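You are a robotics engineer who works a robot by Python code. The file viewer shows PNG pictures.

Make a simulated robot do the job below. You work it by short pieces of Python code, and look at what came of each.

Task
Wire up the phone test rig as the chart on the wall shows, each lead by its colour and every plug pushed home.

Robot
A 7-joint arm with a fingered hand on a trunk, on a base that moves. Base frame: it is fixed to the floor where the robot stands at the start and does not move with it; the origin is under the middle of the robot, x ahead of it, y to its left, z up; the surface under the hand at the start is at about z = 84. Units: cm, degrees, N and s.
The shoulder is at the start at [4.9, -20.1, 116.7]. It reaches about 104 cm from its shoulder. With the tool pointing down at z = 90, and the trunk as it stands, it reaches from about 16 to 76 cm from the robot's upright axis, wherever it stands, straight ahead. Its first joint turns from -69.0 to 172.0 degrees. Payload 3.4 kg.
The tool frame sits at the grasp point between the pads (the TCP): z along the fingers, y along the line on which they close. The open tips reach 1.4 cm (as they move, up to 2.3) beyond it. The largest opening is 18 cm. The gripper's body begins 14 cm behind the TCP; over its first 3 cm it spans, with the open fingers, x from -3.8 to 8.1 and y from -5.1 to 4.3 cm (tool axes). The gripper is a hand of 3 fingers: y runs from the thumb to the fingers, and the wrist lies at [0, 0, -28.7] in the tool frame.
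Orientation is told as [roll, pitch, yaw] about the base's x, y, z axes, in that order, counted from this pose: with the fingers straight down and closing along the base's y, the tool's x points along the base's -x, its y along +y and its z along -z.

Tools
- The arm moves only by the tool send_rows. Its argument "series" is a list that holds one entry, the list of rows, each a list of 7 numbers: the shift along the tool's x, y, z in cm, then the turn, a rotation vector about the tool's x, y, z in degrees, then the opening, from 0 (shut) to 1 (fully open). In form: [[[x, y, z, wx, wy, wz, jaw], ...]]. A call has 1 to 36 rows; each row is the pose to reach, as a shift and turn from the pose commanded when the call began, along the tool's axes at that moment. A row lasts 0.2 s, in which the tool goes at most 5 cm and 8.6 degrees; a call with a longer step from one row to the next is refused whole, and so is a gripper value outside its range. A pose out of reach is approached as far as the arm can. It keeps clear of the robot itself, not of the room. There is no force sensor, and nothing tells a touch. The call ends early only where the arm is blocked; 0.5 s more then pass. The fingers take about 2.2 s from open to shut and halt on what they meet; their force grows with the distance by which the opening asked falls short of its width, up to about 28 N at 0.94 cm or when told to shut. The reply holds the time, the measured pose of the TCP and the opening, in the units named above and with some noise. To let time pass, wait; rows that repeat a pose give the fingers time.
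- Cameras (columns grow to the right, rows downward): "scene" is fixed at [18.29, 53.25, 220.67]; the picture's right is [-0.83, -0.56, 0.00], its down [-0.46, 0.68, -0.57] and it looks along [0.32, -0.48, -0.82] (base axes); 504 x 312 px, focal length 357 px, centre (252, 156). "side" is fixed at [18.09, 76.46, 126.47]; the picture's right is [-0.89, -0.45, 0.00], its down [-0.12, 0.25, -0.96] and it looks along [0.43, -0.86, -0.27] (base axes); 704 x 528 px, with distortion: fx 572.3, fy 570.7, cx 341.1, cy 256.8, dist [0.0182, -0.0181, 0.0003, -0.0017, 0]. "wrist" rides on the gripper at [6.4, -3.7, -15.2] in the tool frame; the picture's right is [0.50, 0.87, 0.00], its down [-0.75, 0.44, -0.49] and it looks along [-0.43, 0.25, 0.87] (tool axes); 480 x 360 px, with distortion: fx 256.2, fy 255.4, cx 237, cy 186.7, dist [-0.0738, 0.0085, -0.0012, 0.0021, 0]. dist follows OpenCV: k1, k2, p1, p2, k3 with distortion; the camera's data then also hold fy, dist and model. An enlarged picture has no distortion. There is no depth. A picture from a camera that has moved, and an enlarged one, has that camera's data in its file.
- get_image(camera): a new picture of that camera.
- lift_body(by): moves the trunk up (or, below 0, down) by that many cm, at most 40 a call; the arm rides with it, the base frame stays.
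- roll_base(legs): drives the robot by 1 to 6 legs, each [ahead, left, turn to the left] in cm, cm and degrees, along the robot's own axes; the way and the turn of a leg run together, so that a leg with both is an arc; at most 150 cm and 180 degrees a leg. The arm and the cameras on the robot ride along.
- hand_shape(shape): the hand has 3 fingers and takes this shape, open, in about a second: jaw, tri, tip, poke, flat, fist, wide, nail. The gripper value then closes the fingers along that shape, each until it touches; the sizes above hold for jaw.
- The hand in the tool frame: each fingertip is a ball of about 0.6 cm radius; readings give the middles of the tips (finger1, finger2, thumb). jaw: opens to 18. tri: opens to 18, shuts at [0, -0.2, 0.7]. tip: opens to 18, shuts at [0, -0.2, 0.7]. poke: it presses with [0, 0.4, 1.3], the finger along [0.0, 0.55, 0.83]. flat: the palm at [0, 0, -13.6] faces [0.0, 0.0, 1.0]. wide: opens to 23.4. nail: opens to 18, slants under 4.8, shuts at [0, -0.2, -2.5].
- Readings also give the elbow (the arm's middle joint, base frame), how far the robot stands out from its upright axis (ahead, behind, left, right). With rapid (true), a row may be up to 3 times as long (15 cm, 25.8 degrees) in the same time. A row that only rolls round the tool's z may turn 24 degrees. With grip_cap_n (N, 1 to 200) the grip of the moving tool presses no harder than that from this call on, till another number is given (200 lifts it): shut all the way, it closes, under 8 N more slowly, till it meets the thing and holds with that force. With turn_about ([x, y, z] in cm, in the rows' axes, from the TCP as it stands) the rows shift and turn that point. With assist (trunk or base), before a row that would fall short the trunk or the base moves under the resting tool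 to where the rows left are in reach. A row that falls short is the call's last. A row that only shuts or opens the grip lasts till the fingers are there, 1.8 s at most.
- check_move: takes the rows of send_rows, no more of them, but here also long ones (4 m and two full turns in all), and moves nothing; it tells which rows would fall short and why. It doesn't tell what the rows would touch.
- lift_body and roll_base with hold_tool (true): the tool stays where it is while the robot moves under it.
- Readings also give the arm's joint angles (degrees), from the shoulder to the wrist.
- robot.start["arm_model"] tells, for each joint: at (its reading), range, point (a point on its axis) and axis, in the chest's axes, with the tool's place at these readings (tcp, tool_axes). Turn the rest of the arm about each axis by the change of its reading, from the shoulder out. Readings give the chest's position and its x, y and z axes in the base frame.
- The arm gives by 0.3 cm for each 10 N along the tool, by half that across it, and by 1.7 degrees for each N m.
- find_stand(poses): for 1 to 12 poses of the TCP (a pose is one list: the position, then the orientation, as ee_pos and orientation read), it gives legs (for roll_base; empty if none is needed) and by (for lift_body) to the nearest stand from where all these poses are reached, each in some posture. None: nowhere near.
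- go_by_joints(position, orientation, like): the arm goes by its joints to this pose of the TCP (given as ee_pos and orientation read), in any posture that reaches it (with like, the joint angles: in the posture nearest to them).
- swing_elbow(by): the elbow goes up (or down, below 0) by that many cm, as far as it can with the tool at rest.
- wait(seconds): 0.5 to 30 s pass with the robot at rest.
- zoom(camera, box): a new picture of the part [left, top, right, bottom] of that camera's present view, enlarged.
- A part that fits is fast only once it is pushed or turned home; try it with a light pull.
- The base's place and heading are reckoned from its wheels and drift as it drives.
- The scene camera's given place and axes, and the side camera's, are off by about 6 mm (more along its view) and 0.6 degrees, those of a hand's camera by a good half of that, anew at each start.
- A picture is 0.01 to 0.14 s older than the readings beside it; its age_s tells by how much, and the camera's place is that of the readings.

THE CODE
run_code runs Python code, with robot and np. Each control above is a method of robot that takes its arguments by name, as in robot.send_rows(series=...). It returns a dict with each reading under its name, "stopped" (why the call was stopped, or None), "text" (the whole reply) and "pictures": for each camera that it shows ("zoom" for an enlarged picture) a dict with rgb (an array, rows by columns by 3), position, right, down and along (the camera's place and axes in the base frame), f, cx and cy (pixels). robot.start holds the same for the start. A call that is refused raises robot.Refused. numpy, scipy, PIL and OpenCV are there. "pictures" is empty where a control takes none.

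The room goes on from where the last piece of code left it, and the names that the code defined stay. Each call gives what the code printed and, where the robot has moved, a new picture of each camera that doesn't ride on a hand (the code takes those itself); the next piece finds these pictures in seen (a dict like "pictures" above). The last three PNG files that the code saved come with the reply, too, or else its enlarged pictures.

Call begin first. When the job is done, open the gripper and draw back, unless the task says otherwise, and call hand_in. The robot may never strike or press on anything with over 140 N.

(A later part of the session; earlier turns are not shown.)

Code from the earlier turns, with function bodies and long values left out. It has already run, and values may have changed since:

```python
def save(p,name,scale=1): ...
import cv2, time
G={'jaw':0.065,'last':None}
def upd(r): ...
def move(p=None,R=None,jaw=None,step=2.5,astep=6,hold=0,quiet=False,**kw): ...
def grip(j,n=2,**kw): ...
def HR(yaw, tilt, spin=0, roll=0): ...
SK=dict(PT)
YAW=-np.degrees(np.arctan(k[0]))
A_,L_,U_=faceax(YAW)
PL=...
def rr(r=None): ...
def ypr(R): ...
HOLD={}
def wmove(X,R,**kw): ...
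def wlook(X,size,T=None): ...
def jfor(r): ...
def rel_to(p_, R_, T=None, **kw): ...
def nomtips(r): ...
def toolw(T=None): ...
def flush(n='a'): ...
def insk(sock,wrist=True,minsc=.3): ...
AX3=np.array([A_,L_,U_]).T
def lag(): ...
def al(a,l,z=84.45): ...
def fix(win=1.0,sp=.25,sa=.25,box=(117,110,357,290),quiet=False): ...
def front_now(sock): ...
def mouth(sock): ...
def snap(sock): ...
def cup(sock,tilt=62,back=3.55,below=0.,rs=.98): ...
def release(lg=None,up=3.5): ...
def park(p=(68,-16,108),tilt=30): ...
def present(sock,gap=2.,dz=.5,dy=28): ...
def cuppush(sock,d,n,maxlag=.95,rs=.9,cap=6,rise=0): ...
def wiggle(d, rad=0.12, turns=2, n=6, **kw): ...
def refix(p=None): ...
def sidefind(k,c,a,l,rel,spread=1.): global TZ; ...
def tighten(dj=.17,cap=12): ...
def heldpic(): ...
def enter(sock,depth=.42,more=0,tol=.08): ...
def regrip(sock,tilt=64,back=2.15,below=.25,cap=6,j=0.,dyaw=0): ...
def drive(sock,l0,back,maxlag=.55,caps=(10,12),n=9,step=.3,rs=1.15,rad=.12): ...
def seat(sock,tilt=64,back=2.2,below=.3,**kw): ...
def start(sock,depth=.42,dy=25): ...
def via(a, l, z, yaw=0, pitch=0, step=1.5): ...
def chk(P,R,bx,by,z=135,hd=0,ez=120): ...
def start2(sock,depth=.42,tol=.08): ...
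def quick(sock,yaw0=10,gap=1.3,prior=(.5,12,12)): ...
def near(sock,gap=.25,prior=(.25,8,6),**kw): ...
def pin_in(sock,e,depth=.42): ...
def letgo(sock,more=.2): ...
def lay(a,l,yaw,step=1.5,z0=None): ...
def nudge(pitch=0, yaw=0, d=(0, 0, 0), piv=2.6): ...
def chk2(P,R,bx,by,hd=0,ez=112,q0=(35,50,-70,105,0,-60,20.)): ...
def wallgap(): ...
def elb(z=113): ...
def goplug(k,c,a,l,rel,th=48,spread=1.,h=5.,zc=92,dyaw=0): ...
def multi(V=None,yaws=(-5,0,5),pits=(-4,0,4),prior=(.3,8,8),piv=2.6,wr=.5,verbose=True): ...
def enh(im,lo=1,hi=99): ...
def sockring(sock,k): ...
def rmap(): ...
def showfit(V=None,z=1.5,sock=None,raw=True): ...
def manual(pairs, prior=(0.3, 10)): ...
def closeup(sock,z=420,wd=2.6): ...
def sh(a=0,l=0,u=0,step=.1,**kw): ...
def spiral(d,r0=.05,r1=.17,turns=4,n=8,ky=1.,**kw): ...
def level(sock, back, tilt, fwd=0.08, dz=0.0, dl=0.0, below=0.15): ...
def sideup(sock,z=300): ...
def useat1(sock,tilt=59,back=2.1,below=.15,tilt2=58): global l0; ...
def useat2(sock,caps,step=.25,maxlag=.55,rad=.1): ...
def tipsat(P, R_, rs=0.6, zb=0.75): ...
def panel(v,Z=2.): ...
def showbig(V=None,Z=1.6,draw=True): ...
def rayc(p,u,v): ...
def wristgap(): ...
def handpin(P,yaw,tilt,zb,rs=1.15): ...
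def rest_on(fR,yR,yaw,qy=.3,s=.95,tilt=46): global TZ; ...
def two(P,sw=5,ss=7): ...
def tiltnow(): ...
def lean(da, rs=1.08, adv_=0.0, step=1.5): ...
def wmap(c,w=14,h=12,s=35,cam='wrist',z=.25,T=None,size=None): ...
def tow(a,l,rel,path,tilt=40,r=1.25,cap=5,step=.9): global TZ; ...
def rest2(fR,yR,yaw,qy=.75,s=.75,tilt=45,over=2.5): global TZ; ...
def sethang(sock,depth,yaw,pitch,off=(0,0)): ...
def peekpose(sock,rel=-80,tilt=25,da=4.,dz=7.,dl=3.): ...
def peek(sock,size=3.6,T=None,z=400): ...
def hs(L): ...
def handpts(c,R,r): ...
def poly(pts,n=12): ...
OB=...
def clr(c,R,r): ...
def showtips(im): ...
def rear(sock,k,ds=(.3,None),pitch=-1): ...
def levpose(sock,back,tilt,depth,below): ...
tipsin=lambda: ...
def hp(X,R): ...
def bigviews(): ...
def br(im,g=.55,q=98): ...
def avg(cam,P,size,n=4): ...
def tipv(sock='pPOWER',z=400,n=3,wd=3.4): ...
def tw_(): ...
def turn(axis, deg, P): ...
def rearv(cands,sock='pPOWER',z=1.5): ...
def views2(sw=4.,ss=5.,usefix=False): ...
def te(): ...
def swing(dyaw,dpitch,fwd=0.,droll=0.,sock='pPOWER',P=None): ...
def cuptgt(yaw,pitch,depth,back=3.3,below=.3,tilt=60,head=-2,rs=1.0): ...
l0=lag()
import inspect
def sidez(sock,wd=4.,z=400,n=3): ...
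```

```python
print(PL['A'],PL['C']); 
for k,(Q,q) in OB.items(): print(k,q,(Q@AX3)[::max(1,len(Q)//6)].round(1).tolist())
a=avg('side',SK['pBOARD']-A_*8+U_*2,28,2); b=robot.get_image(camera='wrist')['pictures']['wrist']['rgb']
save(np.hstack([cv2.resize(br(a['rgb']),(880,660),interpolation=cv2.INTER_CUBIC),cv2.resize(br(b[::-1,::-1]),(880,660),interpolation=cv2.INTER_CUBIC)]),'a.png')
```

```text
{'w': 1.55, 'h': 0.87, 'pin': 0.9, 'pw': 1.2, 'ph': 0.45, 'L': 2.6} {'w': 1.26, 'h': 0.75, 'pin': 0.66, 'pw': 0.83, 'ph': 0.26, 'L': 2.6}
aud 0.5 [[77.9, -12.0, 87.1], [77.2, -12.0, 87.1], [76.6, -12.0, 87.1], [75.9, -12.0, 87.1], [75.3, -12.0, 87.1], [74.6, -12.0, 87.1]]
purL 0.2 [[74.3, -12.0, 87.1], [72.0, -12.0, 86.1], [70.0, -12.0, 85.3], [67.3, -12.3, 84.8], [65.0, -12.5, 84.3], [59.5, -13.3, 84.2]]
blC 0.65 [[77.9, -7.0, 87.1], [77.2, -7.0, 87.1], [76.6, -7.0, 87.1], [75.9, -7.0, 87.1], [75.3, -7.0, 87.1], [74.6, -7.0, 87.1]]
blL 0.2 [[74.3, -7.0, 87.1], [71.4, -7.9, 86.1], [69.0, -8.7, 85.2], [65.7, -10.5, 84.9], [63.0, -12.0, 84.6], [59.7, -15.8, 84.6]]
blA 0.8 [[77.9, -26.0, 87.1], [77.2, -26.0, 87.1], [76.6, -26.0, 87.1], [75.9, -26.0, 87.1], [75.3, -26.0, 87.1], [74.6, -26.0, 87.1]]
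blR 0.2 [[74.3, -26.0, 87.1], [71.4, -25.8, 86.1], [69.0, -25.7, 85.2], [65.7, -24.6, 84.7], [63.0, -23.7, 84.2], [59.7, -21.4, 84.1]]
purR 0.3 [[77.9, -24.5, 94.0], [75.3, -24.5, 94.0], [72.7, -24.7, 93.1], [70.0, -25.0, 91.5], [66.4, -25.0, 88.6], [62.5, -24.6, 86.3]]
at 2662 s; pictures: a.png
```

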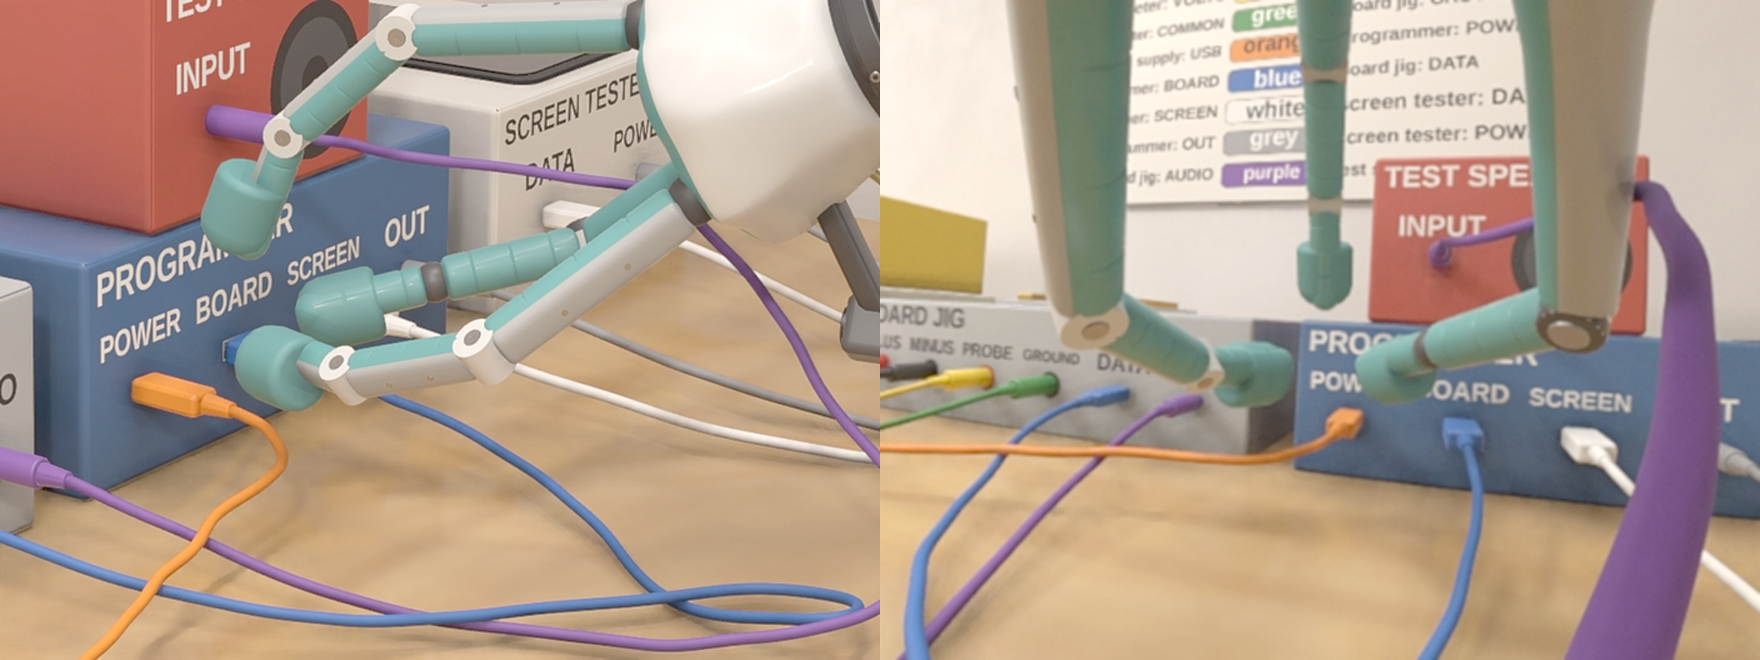

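```python
def path(pts,n=40):
    P=np.array([al(*p) for p in pts]); s=np.r_[0,np.cumsum(np.linalg.norm(np.diff(P,axis=0),axis=1))]; t=np.linspace(0,s[-1],n)
    return np.stack([np.interp(t,s,P[:,i]) for i in range(3)],1)
OB0=dict(OB); OB.clear()
OB.update(orC=(path([(77.9,-20.5,87.1),(75.3,-20.5,87.1)]),.63),orL=(path([(75.3,-20.5,87.1),(74.3,-20.5,87.1),(72.8,-20.3,86.7),(71.5,-19.3,86.1),(71,-17,85.8),(70.5,-13,85.6),(69,-8,85.5)]),.25),
 whA=(path([(77.9,-31,87.1),(75.3,-31,87.1)]),.8),whL=(path([(75.3,-31,87.1),(74.3,-31,87.1),(71.4,-31.3,86.1),(66,-32,84.5)]),.25),
 puP=(path([(77.9,-24.5,95.1),(74.3,-24.5,95.1)]),.5),puL=(path([(74.3,-24.5,95.1),(72.7,-24.7,94.6)]),.2))
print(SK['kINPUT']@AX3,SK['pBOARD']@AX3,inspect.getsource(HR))
def shoulder(sock,head,tilt,roll,r,back,u=0.05,l=.08):
    Rh=HR(YAW+head,tilt,-30+roll); t=nomtips(r); P=SK[sock]-A_*back+U_*u+L_*l
    return P-Rh@((t[0]+t[2])/2),Rh
for head,tilt,roll in [(0,60,0),(-10,58,0),(-15,58,15),(-15,58,-15),(-10,55,15),(-10,55,-15),(-10,60,10),(-10,60,-10)]:
    c_,R_=shoulder('pBOARD',head,tilt,roll,1.1,3.1); print(head,tilt,roll,((c_+nomtips(1.1)@R_.T-SK['pBOARD'])@AX3).round(2).tolist(),clr(c_,R_,1.1),'cam z %.1f'%(c_+R_@[6.4,-3.7,-15.2])[2])
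```

```text
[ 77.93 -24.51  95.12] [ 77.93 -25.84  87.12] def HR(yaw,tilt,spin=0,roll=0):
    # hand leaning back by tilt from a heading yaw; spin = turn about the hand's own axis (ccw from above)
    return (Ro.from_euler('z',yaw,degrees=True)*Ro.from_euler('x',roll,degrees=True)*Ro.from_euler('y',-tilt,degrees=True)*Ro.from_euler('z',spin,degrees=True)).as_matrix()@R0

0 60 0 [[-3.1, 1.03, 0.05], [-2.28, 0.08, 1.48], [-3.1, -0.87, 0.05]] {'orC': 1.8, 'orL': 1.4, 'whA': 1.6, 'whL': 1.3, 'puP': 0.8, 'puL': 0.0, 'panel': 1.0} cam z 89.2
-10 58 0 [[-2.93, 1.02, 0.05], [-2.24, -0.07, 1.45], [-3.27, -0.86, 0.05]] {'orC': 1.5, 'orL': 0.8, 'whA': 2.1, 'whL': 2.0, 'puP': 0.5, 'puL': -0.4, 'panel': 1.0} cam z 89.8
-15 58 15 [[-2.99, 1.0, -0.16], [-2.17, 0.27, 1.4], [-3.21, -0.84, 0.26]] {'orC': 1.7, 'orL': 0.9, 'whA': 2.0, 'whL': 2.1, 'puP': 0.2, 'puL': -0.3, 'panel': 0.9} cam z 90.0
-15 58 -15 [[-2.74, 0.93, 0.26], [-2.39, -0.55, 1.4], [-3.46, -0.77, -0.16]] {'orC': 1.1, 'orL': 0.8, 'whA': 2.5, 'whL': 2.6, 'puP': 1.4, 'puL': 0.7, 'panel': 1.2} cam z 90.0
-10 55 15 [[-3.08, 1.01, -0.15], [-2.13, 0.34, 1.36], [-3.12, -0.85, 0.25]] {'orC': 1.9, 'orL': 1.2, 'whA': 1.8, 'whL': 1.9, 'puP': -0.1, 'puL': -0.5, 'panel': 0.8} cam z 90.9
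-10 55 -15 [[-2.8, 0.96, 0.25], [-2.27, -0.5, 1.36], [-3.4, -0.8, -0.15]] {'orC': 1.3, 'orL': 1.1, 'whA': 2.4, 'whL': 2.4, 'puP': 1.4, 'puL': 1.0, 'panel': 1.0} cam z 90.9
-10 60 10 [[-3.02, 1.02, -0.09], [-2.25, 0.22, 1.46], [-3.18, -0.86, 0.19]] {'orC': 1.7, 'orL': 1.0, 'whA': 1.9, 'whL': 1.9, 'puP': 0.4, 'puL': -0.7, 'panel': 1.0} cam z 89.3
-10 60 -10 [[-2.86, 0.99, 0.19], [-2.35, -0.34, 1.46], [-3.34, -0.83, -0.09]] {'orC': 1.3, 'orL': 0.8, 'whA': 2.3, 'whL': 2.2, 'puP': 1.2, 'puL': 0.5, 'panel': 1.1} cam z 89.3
at 2662 s; pictures: none, as the robot has not moved
```

```python
for head,tilt,roll in [(-15,58,25),(-20,58,25),(-20,60,20),(-15,60,25),(-15,60,30),(-10,60,30)]:
    c_,R_=shoulder('pBOARD',head,tilt,roll,1.1,3.0); print(head,tilt,roll,((c_+nomtips(1.1)@R_.T-SK['pBOARD'])@AX3).round(2).tolist(),clr(c_,R_,1.1),'cam',((c_+R_@[6.4,-3.7,-15.2])@AX3).round(1),'low %.1f'%(lambda P,r:(P[:-1,2]-r[:-1]).min())(*handpts(c_,R_,1.1)))
print(toolw(G['Tn'])[0]@AX3, ypr(toolw(G['Tn'])[1]), tiltnow())
```

```text
-15 58 25 [[-2.98, 0.97, -0.29], [-2.05, 0.55, 1.32], [-3.02, -0.81, 0.39]] {'orC': 2.0, 'orL': 1.3, 'whA': 1.8, 'whL': 2.1, 'puP': 0.7, 'puL': 0.6, 'panel': 0.7} cam [ 58.  -24.2  90.3] low 85.3
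-20 58 25 [[-2.91, 0.96, -0.29], [-2.02, 0.46, 1.32], [-3.09, -0.8, 0.39]] {'orC': 1.8, 'orL': 0.9, 'whA': 2.0, 'whL': 2.2, 'puP': 0.7, 'puL': 0.8, 'panel': 0.7} cam [ 58.2 -22.7  90.3] low 85.3
-20 60 20 [[-2.85, 0.98, -0.23], [-2.08, 0.35, 1.39], [-3.15, -0.82, 0.33]] {'orC': 1.7, 'orL': 0.6, 'whA': 2.0, 'whL': 2.2, 'puP': 0.5, 'puL': 0.4, 'panel': 0.8} cam [ 58.2 -22.2  89.6] low 85.4
-15 60 25 [[-2.97, 0.97, -0.3], [-2.1, 0.56, 1.35], [-3.03, -0.81, 0.4]] {'orC': 2.0, 'orL': 1.3, 'whA': 1.9, 'whL': 2.1, 'puP': 0.8, 'puL': 0.7, 'panel': 0.8} cam [ 57.9 -24.2  89.8] low 85.3
-15 60 30 [[-3.02, 0.94, -0.36], [-2.1, 0.69, 1.29], [-2.98, -0.78, 0.46]] {'orC': 2.2, 'orL': 1.6, 'whA': 1.9, 'whL': 2.1, 'puP': 1.2, 'puL': 1.2, 'panel': 0.8} cam [ 57.9 -24.7  90. ] low 85.1
-10 60 30 [[-3.09, 0.93, -0.36], [-2.15, 0.77, 1.29], [-2.91, -0.77, 0.46]] {'orC': 2.4, 'orL': 1.9, 'whA': 1.7, 'whL': 2.0, 'puP': 1.2, 'puL': 1.0, 'panel': 0.9} cam [ 57.9 -26.2  90. ] low 85.1
[ 71.75 -20.32  91.37] [137.11 -52.16 139.95] 61.56017856400232
at 2662 s; pictures: none, as the robot has not moved
```

```python
G['log']=[]
grip(jfor(1.12),3,grip_cap_n=200); print(rr())
c_,R_=shoulder('pBOARD',-15,60,25,1.1,5.2,u=3.2); G['Tn']=fix(quiet=True)[0]
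rel_to(c_,R_,step=.6,astep=3); G['Tn']=fix(quiet=True)[0]
def tws(sock):
    c_,R_=toolw(G['Tn']); return ((c_+np.array(G['last']['fingertips'])@R_.T-SK[sock])@AX3).round(2).tolist()
print(tws('pBOARD'),G['nfix'],wristgap())
def both(sock,wd=22,z=520):
    a=avg('side',SK[sock]-A_*6+U_*2,wd,2); b=robot.get_image(camera='wrist')['pictures']['wrist']['rgb']
    return np.hstack([cv2.resize(br(a['rgb']),(z*4//3,z),interpolation=cv2.INTER_CUBIC),cv2.resize(br(b[::-1,::-1]),(z*4//3,z),interpolation=cv2.INTER_CUBIC)])
save(both('pBOARD'),'a.png')
```

```text
[1.16 1.14 1.07]
[[-5.07, 1.11, 2.86], [-4.16, 0.63, 4.51], [-5.1, -0.84, 3.52]] 15 wrist l -18.8, most right y -40.5 (wall at wrist -70.9), elbow gap 38.5
at 2667 s; pictures: scene, side, a.png
```

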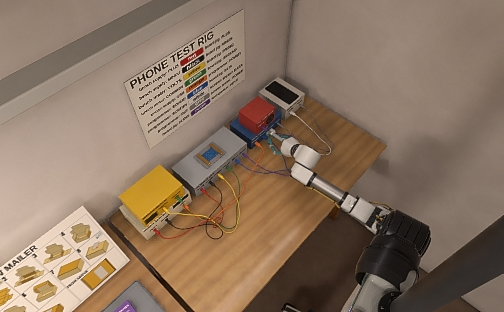

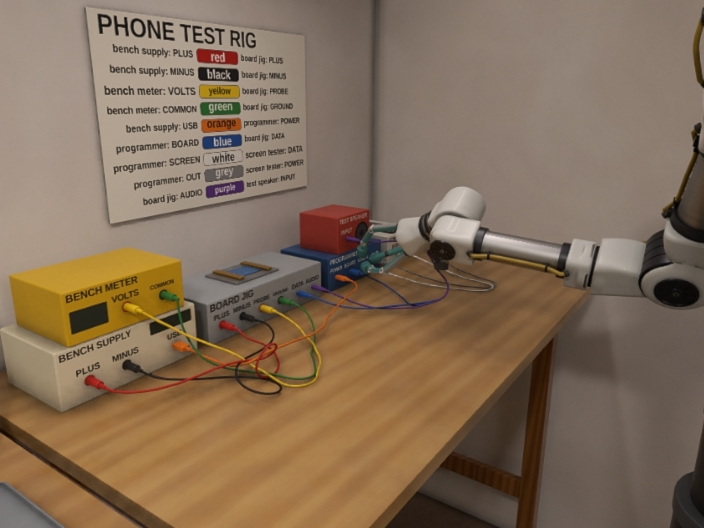

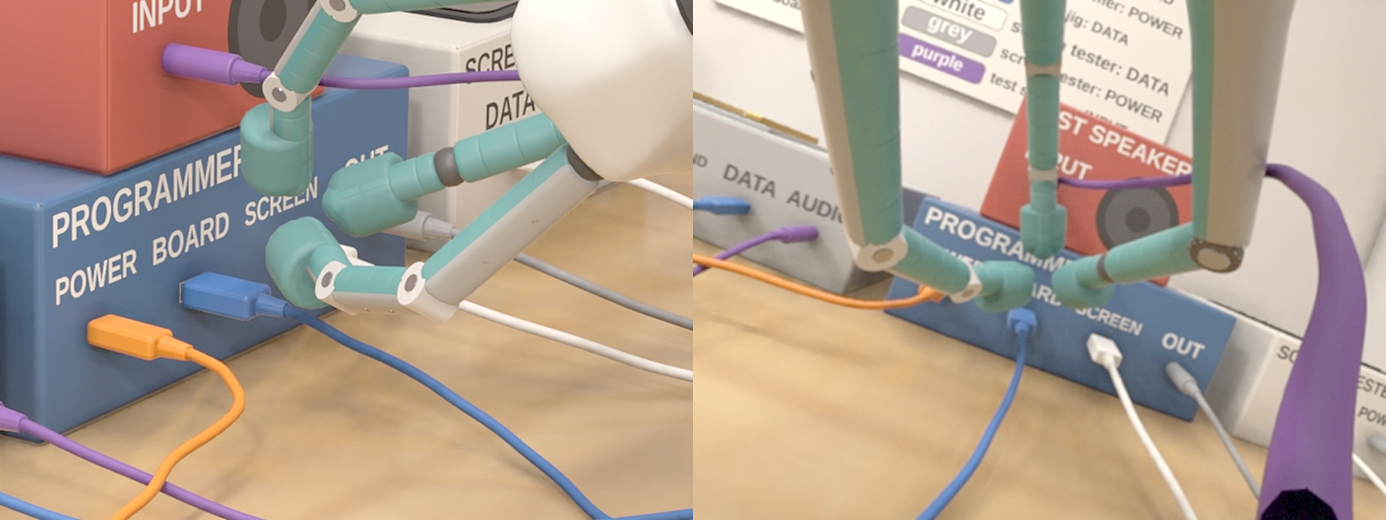

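```python
G['log']=[]
grip(jfor(1.2),3); print(rr())
c_,R_=shoulder('pBOARD',-15,60,25,1.2,4.2,u=1.4,l=.05); rel_to(c_,R_,step=.4); G['Tn']=fix(quiet=True)[0]; print(tws('pBOARD'),G['nfix'])
c_,R_=shoulder('pBOARD',-15,60,25,1.2,3.8,u=0.,l=.05); rel_to(c_,R_,step=.3); G['log'].append(tipv('pBOARD',z=330,wd=6)); print(tws('pBOARD'),G['nfix'],rr()); l0=lag()
G['log'].append(sidez('pBOARD',z=330,wd=9)); flush()
```

```text
[1.24 1.28 1.17]
[[-4.14, 0.91, 1.06], [-3.06, 0.42, 2.89], [-4.16, -1.17, 1.83]] 16
[[-3.71, 1.04, -0.47], [-2.63, 0.55, 1.36], [-3.73, -1.03, 0.3]] 14 [1.24 1.24 1.33]
at 2671 s; pictures: scene, side, a.png
```

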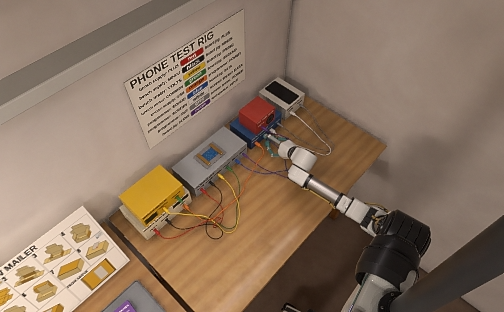

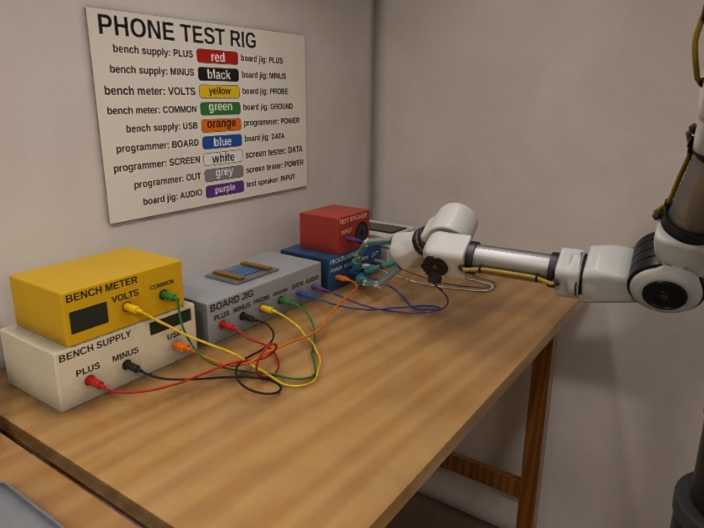

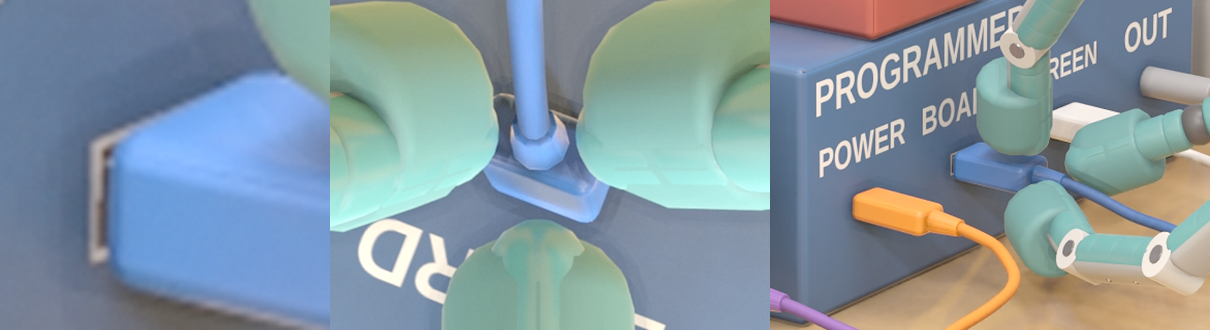

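```python
G['log']=[]
sh(u=.08,l=.03); grip(jfor(1.0),3); print(rr())
for d in(.45,.3):
    sh(a=d,step=.1); G['log'].append(tipv('pBOARD',z=300,wd=6)); print(tws('pBOARD'),rr(),lag()-l0)
flush()
```

```text
[1.01 1.01 1.  ]
[[-3.33, 0.94, -0.16], [-2.51, 0.48, 1.34], [-3.33, -0.71, 0.44]] [1.01 1.01 1.  ] [-0.08 -0.04  0.  ]
[[-2.98, 0.98, -0.32], [-2.3, 0.55, 1.38], [-3.09, -0.78, 0.48]] [1.1  1.01 1.12] [-0.17  0.03  0.04]
at 2674 s; pictures: scene, side, a.png
```

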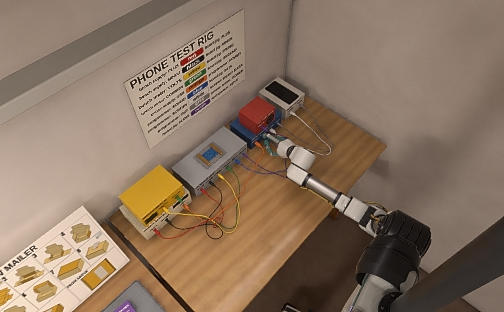

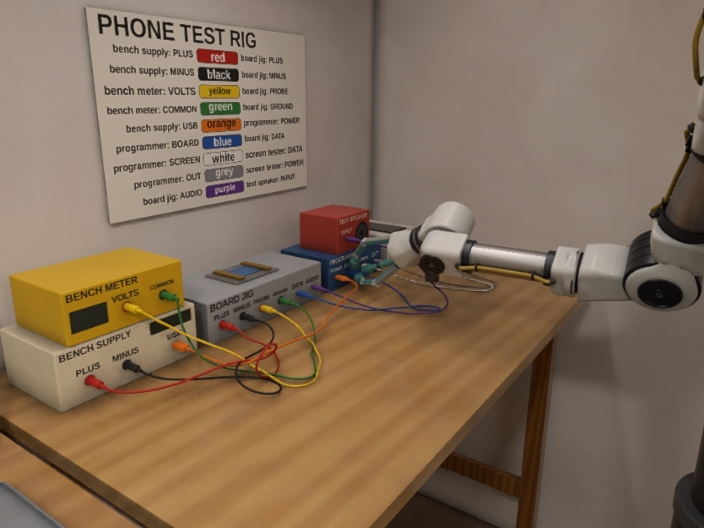

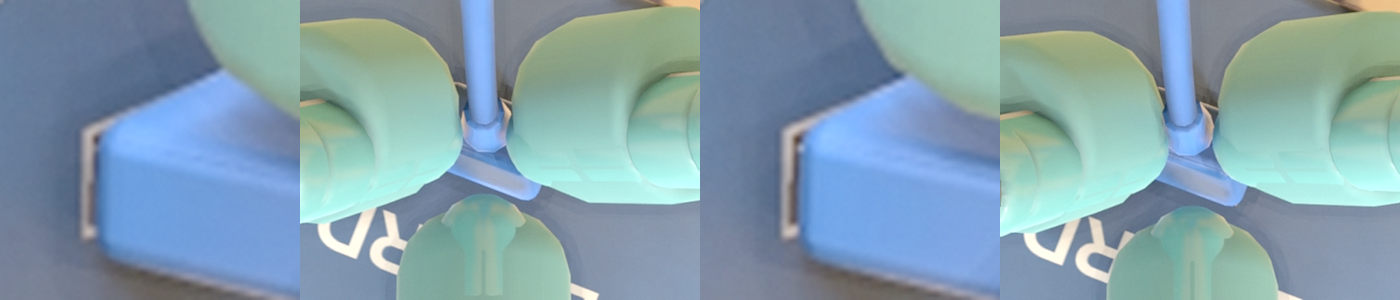

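```python
G['log']=[]
grip(jfor(.9),2); print(rr())
for d in(.2,.2):
    sh(a=d,step=.07); G['log'].append(tipv('pBOARD',z=300,wd=6)); print(tws('pBOARD'),rr(),lag()-l0)
flush()
```

```text
[1.02 0.41 0.94]
[[-3.12, 0.9, -0.32], [-2.62, 0.42, 0.91], [-3.13, -0.51, 0.36]] [0.99 0.48 0.94] [-0.32  0.08 -0.07]
[[-3.08, 0.9, -0.34], [-2.58, 0.42, 0.89], [-3.09, -0.51, 0.34]] [0.99 0.48 0.94] [-0.47  0.08 -0.09]
at 2678 s; pictures: scene, side, a.png
```

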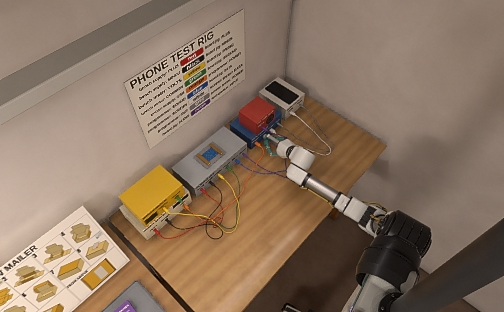

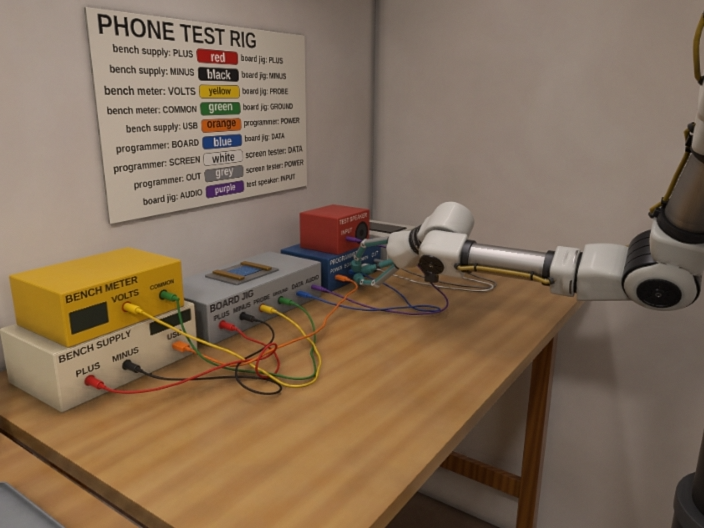

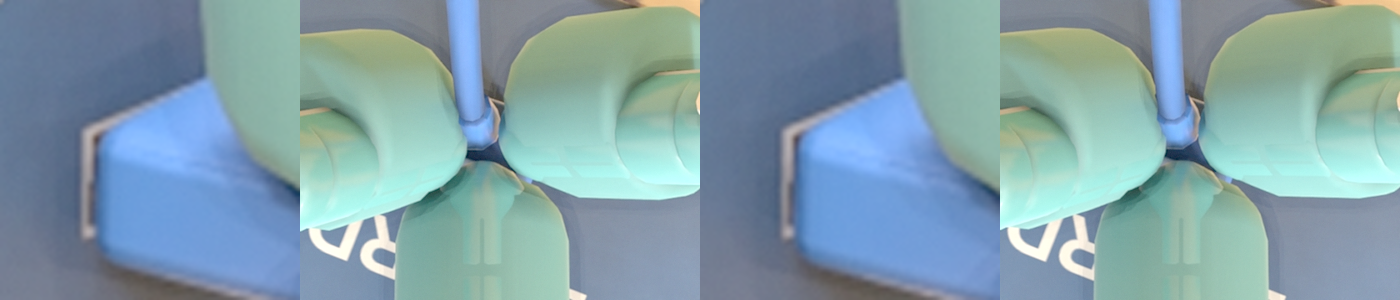

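```python
G['log']=[]
sh(u=-.1,l=.06,step=.05); wiggle(.08,rad=.12,turns=2); G['log'].append(tipv('pBOARD',z=300,wd=6)); print(tws('pBOARD'),rr(),lag()-l0)
G['log'].append(sidez('pBOARD',z=300,wd=9)); flush()
```

```text
[[-2.92, 0.98, -0.46], [-2.56, 0.47, 0.84], [-3.07, -0.46, 0.29]] [1.02 0.48 0.94] [-0.54  0.07 -0.03]
at 2682 s; pictures: scene, side, a.png
```

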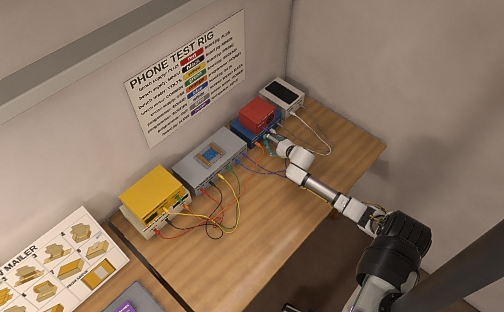

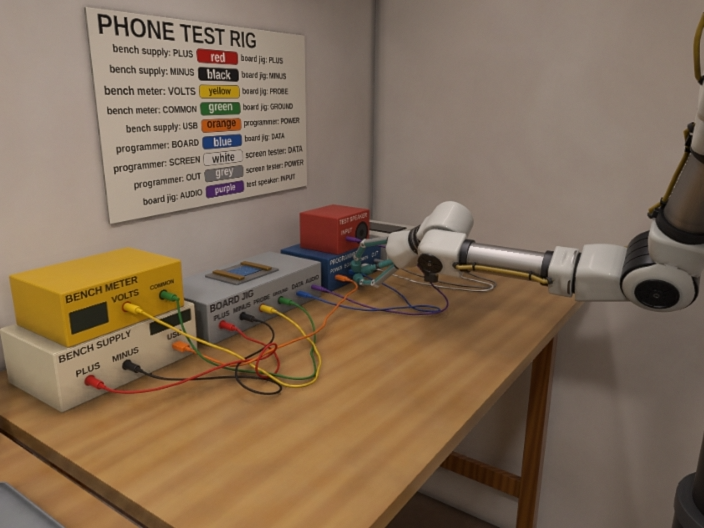

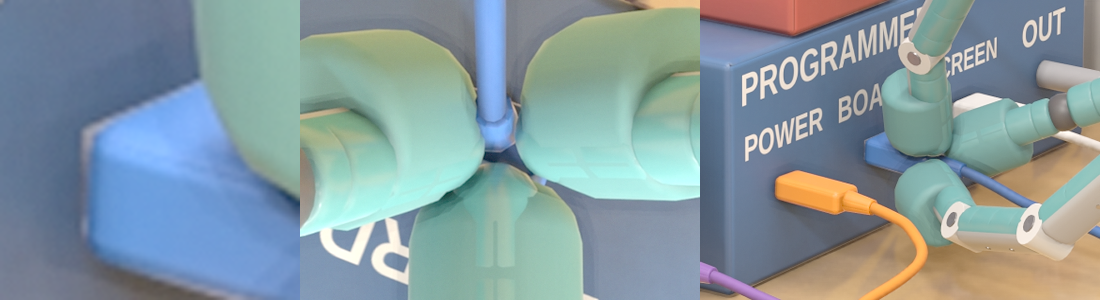

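```python
G['log']=[G['log'][0]]
wiggle(.12,rad=.12,turns=2); G['log'].append(tipv('pBOARD',z=300,wd=6)); print(tws('pBOARD'),rr(),lag()-l0)
flush()
```

```text
[[-2.89, 0.96, -0.41], [-2.61, 0.51, 0.88], [-3.05, -0.47, 0.34]] [1.02 0.44 0.94] [-0.63  0.06  0.01]
at 2684 s; pictures: scene, side, a.png
```

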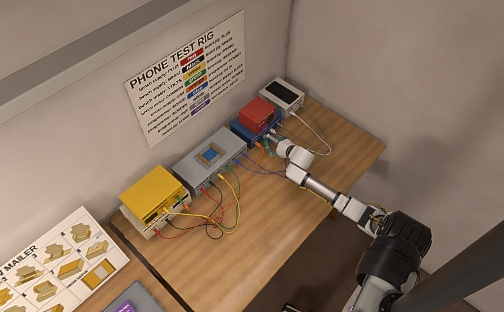

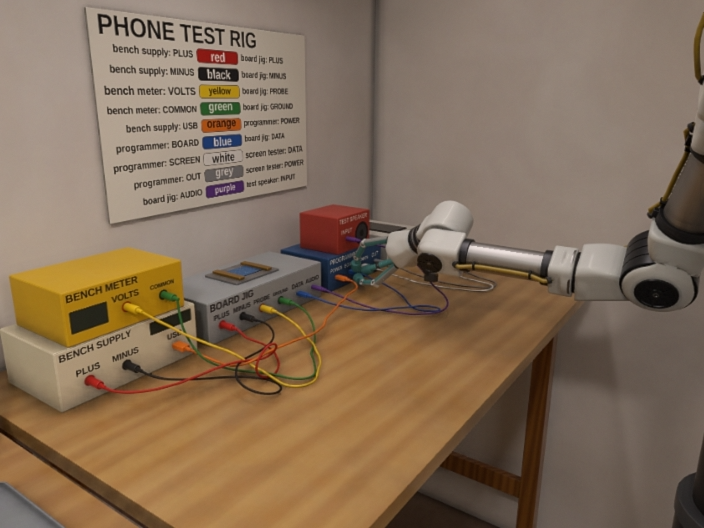

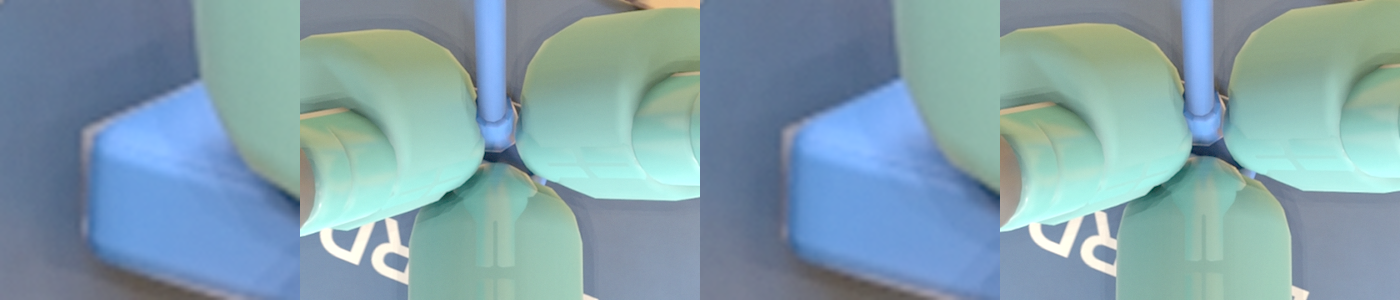

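```python
G['log']=[]
sh(a=-.4,u=.03,step=.1); grip(jfor(1.55),3); print(rr())
sh(a=-.9,u=.5,step=.25); sh(a=-1.,u=2.8,step=.5); G['log'].append(tipv('pBOARD',z=300,wd=6)); print(tws('pBOARD'),rr(),lag()-l0)
G['log'].append(sidez('pBOARD',z=300,wd=9)); HOLD.update(k='A',c='blue'); insk('pBOARD'); flush(); save(both('pBOARD'),'b.png')
```

```text
[1.57 1.56 1.74]
[[-4.78, 1.35, 2.53], [-3.58, 0.79, 4.81], [-4.87, -1.32, 3.5]] [1.57 1.54 1.68] [-0.1  -0.04 -0.09]
pBOARD gap 0.10 (depth 0.80) yaw -1.4 pitch 0.6 roll -0.1 off [0.02 0.01] [0.67, 0.61] [0.29, 0.11]
at 2690 s; pictures: scene, side, a.png, b.png
```

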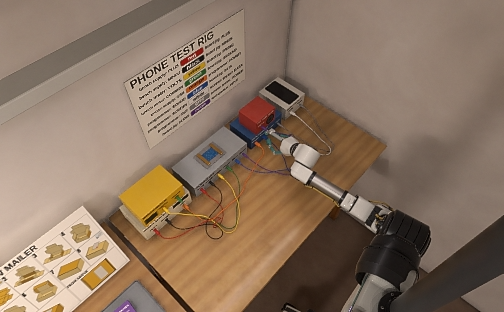

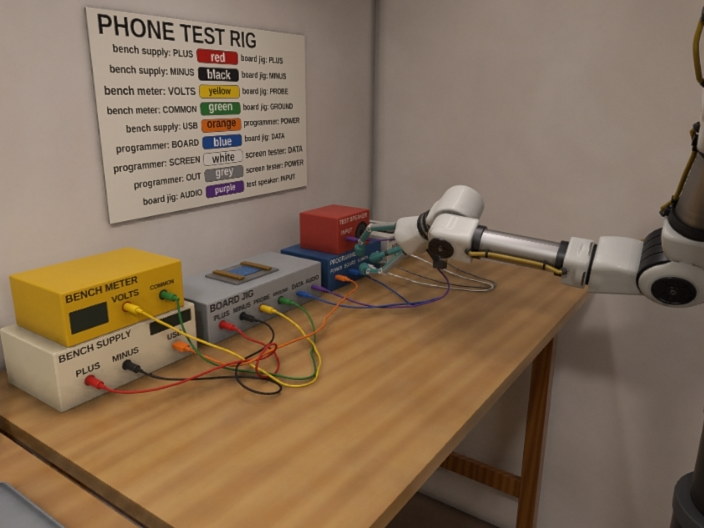

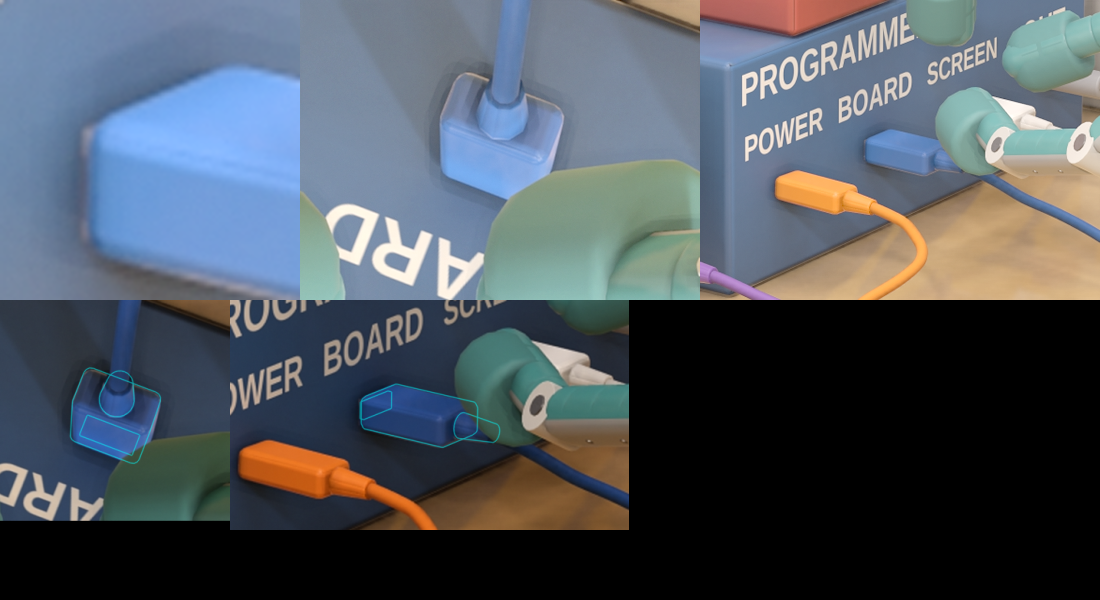

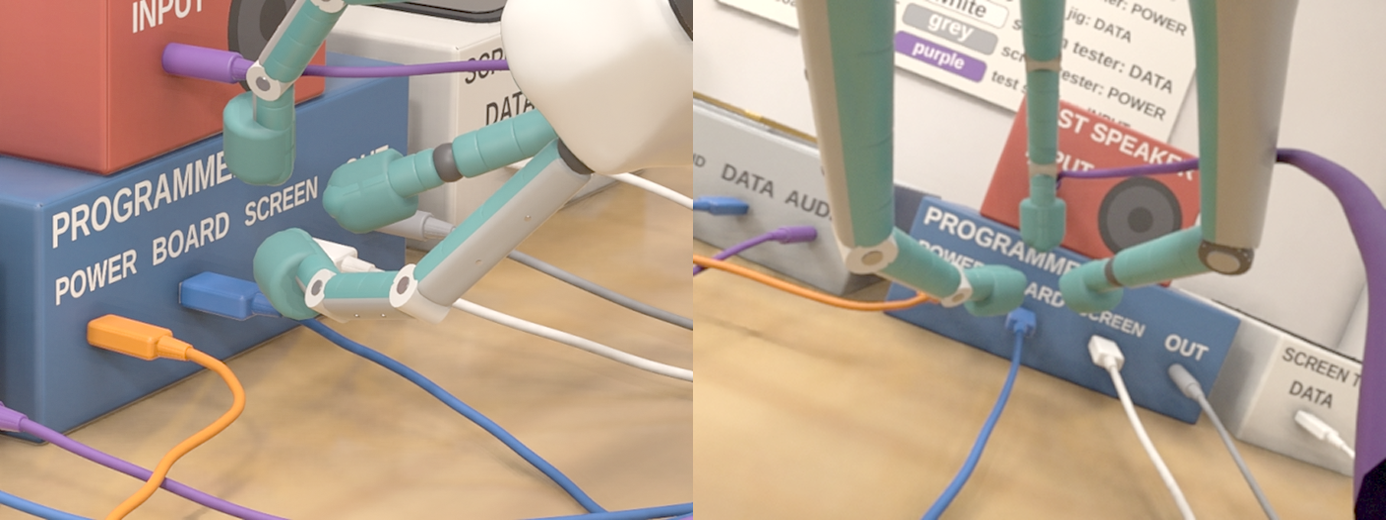

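```python
G['log']=[]
grip(jfor(1.1),2)
wmove(al(70.5,-20,92),HR(YAW-15,58,-25),step=.8,astep=4); G['log'].append(both('pBOARD',26,400))
wmove(al(69,-13,92.5),HR(YAW-15,56,-30),step=.8,astep=4); G['log'].append(both('pBOARD',26,400)); flush()
```

```text
at [ 67.19 -30.1   92.21] [ 34.8 -50.6 -64.9] err [-0.01 -0.07  0.  ] [-0.14 -0.58  0.13] w 0.93
at [ 66.71 -22.94  92.59] [ 37.2 -46.6 -69.5] err [ 0.   -0.06 -0.12] [-0.51 -0.67  0.  ] w 0.93
at 2696 s; pictures: scene, side, a.png
```

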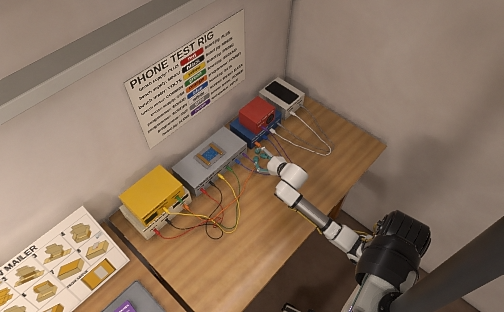

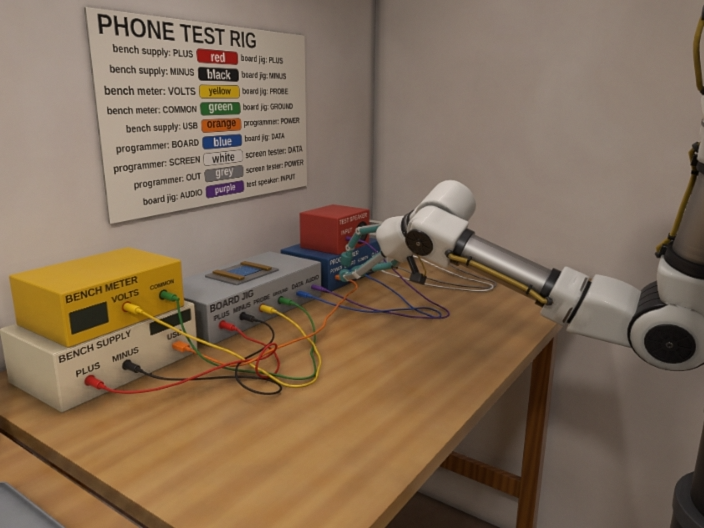

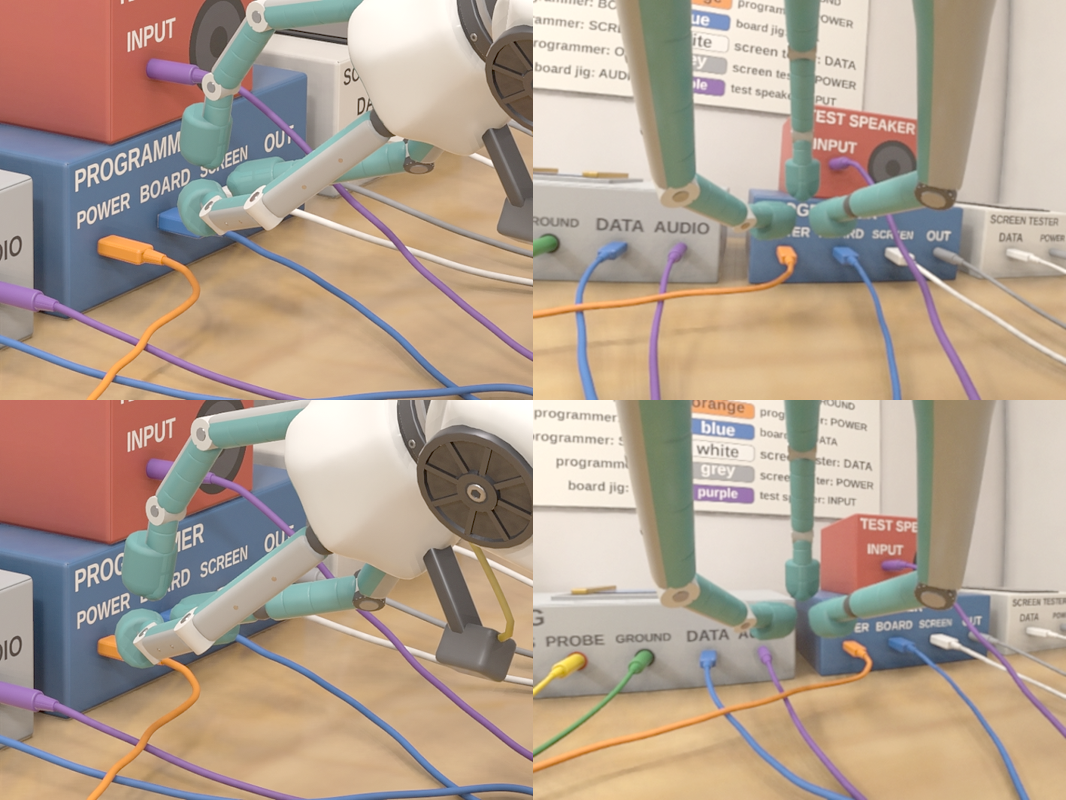

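```python
print(G['last']['elbow'],G['last'].get('robot x, y, heading'))
wmove(al(66,-12,101),HR(YAW-15,46,-30),step=1.5,astep=4); print(G['last']['elbow'])
e=G['last']['elbow'][2]
if e<104: upd(robot.swing_elbow(by=108-e)); print(G['last']['elbow'])
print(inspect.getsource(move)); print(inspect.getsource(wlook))
print({k:(v@AX3).round(2).tolist() for k,v in SK.items()})
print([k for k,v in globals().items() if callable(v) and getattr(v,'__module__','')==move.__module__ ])
```

```text
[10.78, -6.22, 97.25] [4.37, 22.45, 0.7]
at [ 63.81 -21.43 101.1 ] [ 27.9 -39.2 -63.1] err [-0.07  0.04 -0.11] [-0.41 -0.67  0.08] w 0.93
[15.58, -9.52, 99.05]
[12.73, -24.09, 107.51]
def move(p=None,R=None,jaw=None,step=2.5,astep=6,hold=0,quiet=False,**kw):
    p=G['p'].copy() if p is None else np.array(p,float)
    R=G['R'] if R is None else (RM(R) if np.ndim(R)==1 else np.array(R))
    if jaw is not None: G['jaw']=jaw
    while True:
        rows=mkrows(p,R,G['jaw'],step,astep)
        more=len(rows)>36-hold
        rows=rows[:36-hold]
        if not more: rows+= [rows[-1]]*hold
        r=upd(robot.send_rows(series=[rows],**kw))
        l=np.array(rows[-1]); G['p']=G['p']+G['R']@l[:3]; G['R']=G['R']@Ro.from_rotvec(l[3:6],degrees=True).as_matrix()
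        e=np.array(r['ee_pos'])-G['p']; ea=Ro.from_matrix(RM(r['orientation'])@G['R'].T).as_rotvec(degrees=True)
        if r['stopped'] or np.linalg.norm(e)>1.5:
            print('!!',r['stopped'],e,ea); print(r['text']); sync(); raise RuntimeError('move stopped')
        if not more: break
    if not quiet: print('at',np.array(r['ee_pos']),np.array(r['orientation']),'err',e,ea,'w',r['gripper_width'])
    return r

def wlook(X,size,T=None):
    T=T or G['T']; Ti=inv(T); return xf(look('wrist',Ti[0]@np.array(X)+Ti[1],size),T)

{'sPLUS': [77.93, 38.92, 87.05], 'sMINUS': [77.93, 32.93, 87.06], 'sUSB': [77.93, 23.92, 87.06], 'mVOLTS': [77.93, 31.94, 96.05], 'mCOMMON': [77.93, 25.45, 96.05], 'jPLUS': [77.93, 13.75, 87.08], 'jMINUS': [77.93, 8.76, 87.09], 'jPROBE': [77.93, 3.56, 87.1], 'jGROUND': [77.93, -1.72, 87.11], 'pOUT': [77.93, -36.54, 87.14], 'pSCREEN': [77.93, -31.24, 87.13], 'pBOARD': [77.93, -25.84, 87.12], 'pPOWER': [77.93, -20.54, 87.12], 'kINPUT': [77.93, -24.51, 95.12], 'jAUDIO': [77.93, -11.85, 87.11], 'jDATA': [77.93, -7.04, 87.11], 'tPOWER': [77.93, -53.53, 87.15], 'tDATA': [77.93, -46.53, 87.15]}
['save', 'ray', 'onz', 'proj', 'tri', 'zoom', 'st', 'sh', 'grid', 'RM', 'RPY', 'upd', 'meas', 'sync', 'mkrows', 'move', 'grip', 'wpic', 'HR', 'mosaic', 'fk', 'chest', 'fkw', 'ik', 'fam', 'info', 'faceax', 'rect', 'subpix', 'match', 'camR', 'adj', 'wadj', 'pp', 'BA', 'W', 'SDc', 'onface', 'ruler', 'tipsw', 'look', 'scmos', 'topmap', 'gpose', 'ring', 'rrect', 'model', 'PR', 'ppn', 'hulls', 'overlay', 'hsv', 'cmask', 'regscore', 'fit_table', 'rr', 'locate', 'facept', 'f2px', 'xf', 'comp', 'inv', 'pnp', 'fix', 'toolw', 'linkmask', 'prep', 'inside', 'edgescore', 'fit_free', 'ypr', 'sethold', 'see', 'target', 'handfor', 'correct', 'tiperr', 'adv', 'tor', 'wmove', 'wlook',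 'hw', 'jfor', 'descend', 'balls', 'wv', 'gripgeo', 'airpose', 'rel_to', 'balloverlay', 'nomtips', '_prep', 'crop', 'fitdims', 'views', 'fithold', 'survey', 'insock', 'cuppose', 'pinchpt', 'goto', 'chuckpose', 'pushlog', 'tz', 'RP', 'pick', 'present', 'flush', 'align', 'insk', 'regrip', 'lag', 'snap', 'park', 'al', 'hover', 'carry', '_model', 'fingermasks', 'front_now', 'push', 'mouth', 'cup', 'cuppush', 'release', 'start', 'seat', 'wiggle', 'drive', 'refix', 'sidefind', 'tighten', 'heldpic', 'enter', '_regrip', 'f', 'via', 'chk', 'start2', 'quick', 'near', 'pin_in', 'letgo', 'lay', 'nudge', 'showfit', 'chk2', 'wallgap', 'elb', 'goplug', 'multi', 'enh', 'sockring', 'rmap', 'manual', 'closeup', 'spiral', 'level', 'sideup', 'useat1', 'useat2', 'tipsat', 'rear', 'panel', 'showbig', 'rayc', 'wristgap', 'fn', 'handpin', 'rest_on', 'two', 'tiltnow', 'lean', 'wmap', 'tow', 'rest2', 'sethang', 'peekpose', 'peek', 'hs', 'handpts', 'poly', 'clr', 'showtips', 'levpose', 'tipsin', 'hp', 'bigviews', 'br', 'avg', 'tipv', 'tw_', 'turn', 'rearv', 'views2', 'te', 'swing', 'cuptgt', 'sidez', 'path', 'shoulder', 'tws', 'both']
at 2699 s; pictures: scene, side
```

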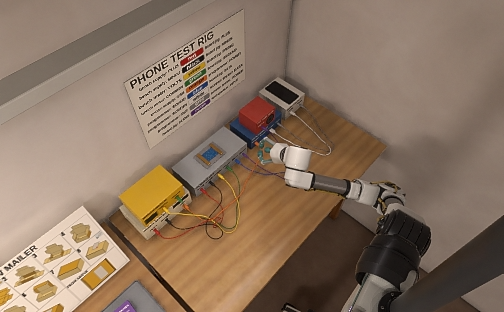

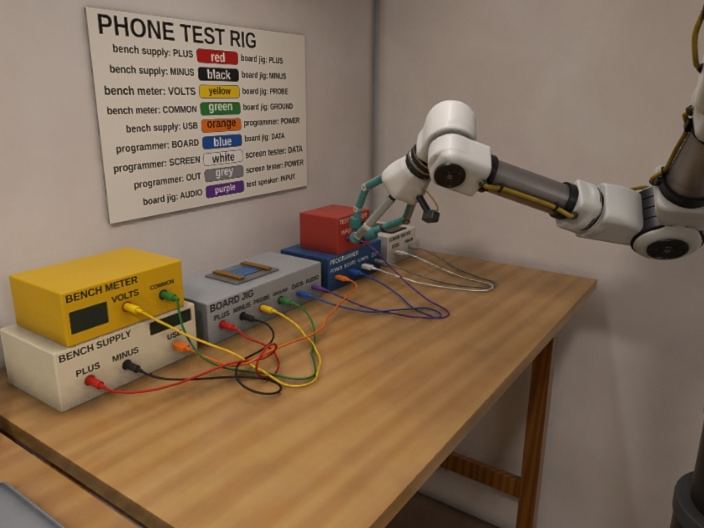

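```python
G['log']=[]
Rk=HR(YAW-80,25,-30)
wmove(al(70,-12,102),HR(YAW-50,32,-30),step=2,astep=5); wmove(al(77.2,-12,98),Rk,step=2,astep=5); print(G['last']['elbow'],wristgap())
robot.wait(seconds=.5)
T=fix()[0]; G['Tn']=T
for s_ in ['jGROUND','jDATA','jAUDIO','pPOWER','pBOARD','kINPUT']: G['log'].append(peek(s_,size=3.6,T=T,z=390))
flush()
```

```text
at [ 67.72 -21.97 102.19] [ 18.1 -27.5 -92.7] err [-0.12  0.07 -0.02] [-0.21 -0.66  0.01] w 0.93
at [ 74.96 -23.2   98.3 ] [  13.7  -21.6 -120.7] err [-0.   -0.15  0.09] [-0.39 -0.39  0.13] w 0.93
[38.68, -7.93, 115.67] wrist l 0.3, most right y -27.3 (wall at wrist -75.2), elbow gap 52.4
pnp: few 0
fix n 0 res 9.000 shift [-0.42 -0.32 -0.21] rot [ 0.    0.   -0.46]
jGROUND angle off panel 9 dist 22
jDATA angle off panel 8 dist 24
jAUDIO angle off panel 8 dist 26
pPOWER angle off panel 6 dist 31
pBOARD angle off panel 6 dist 35
kINPUT angle off panel 7 dist 30
at 2704 s; pictures: scene, side, a.png
```

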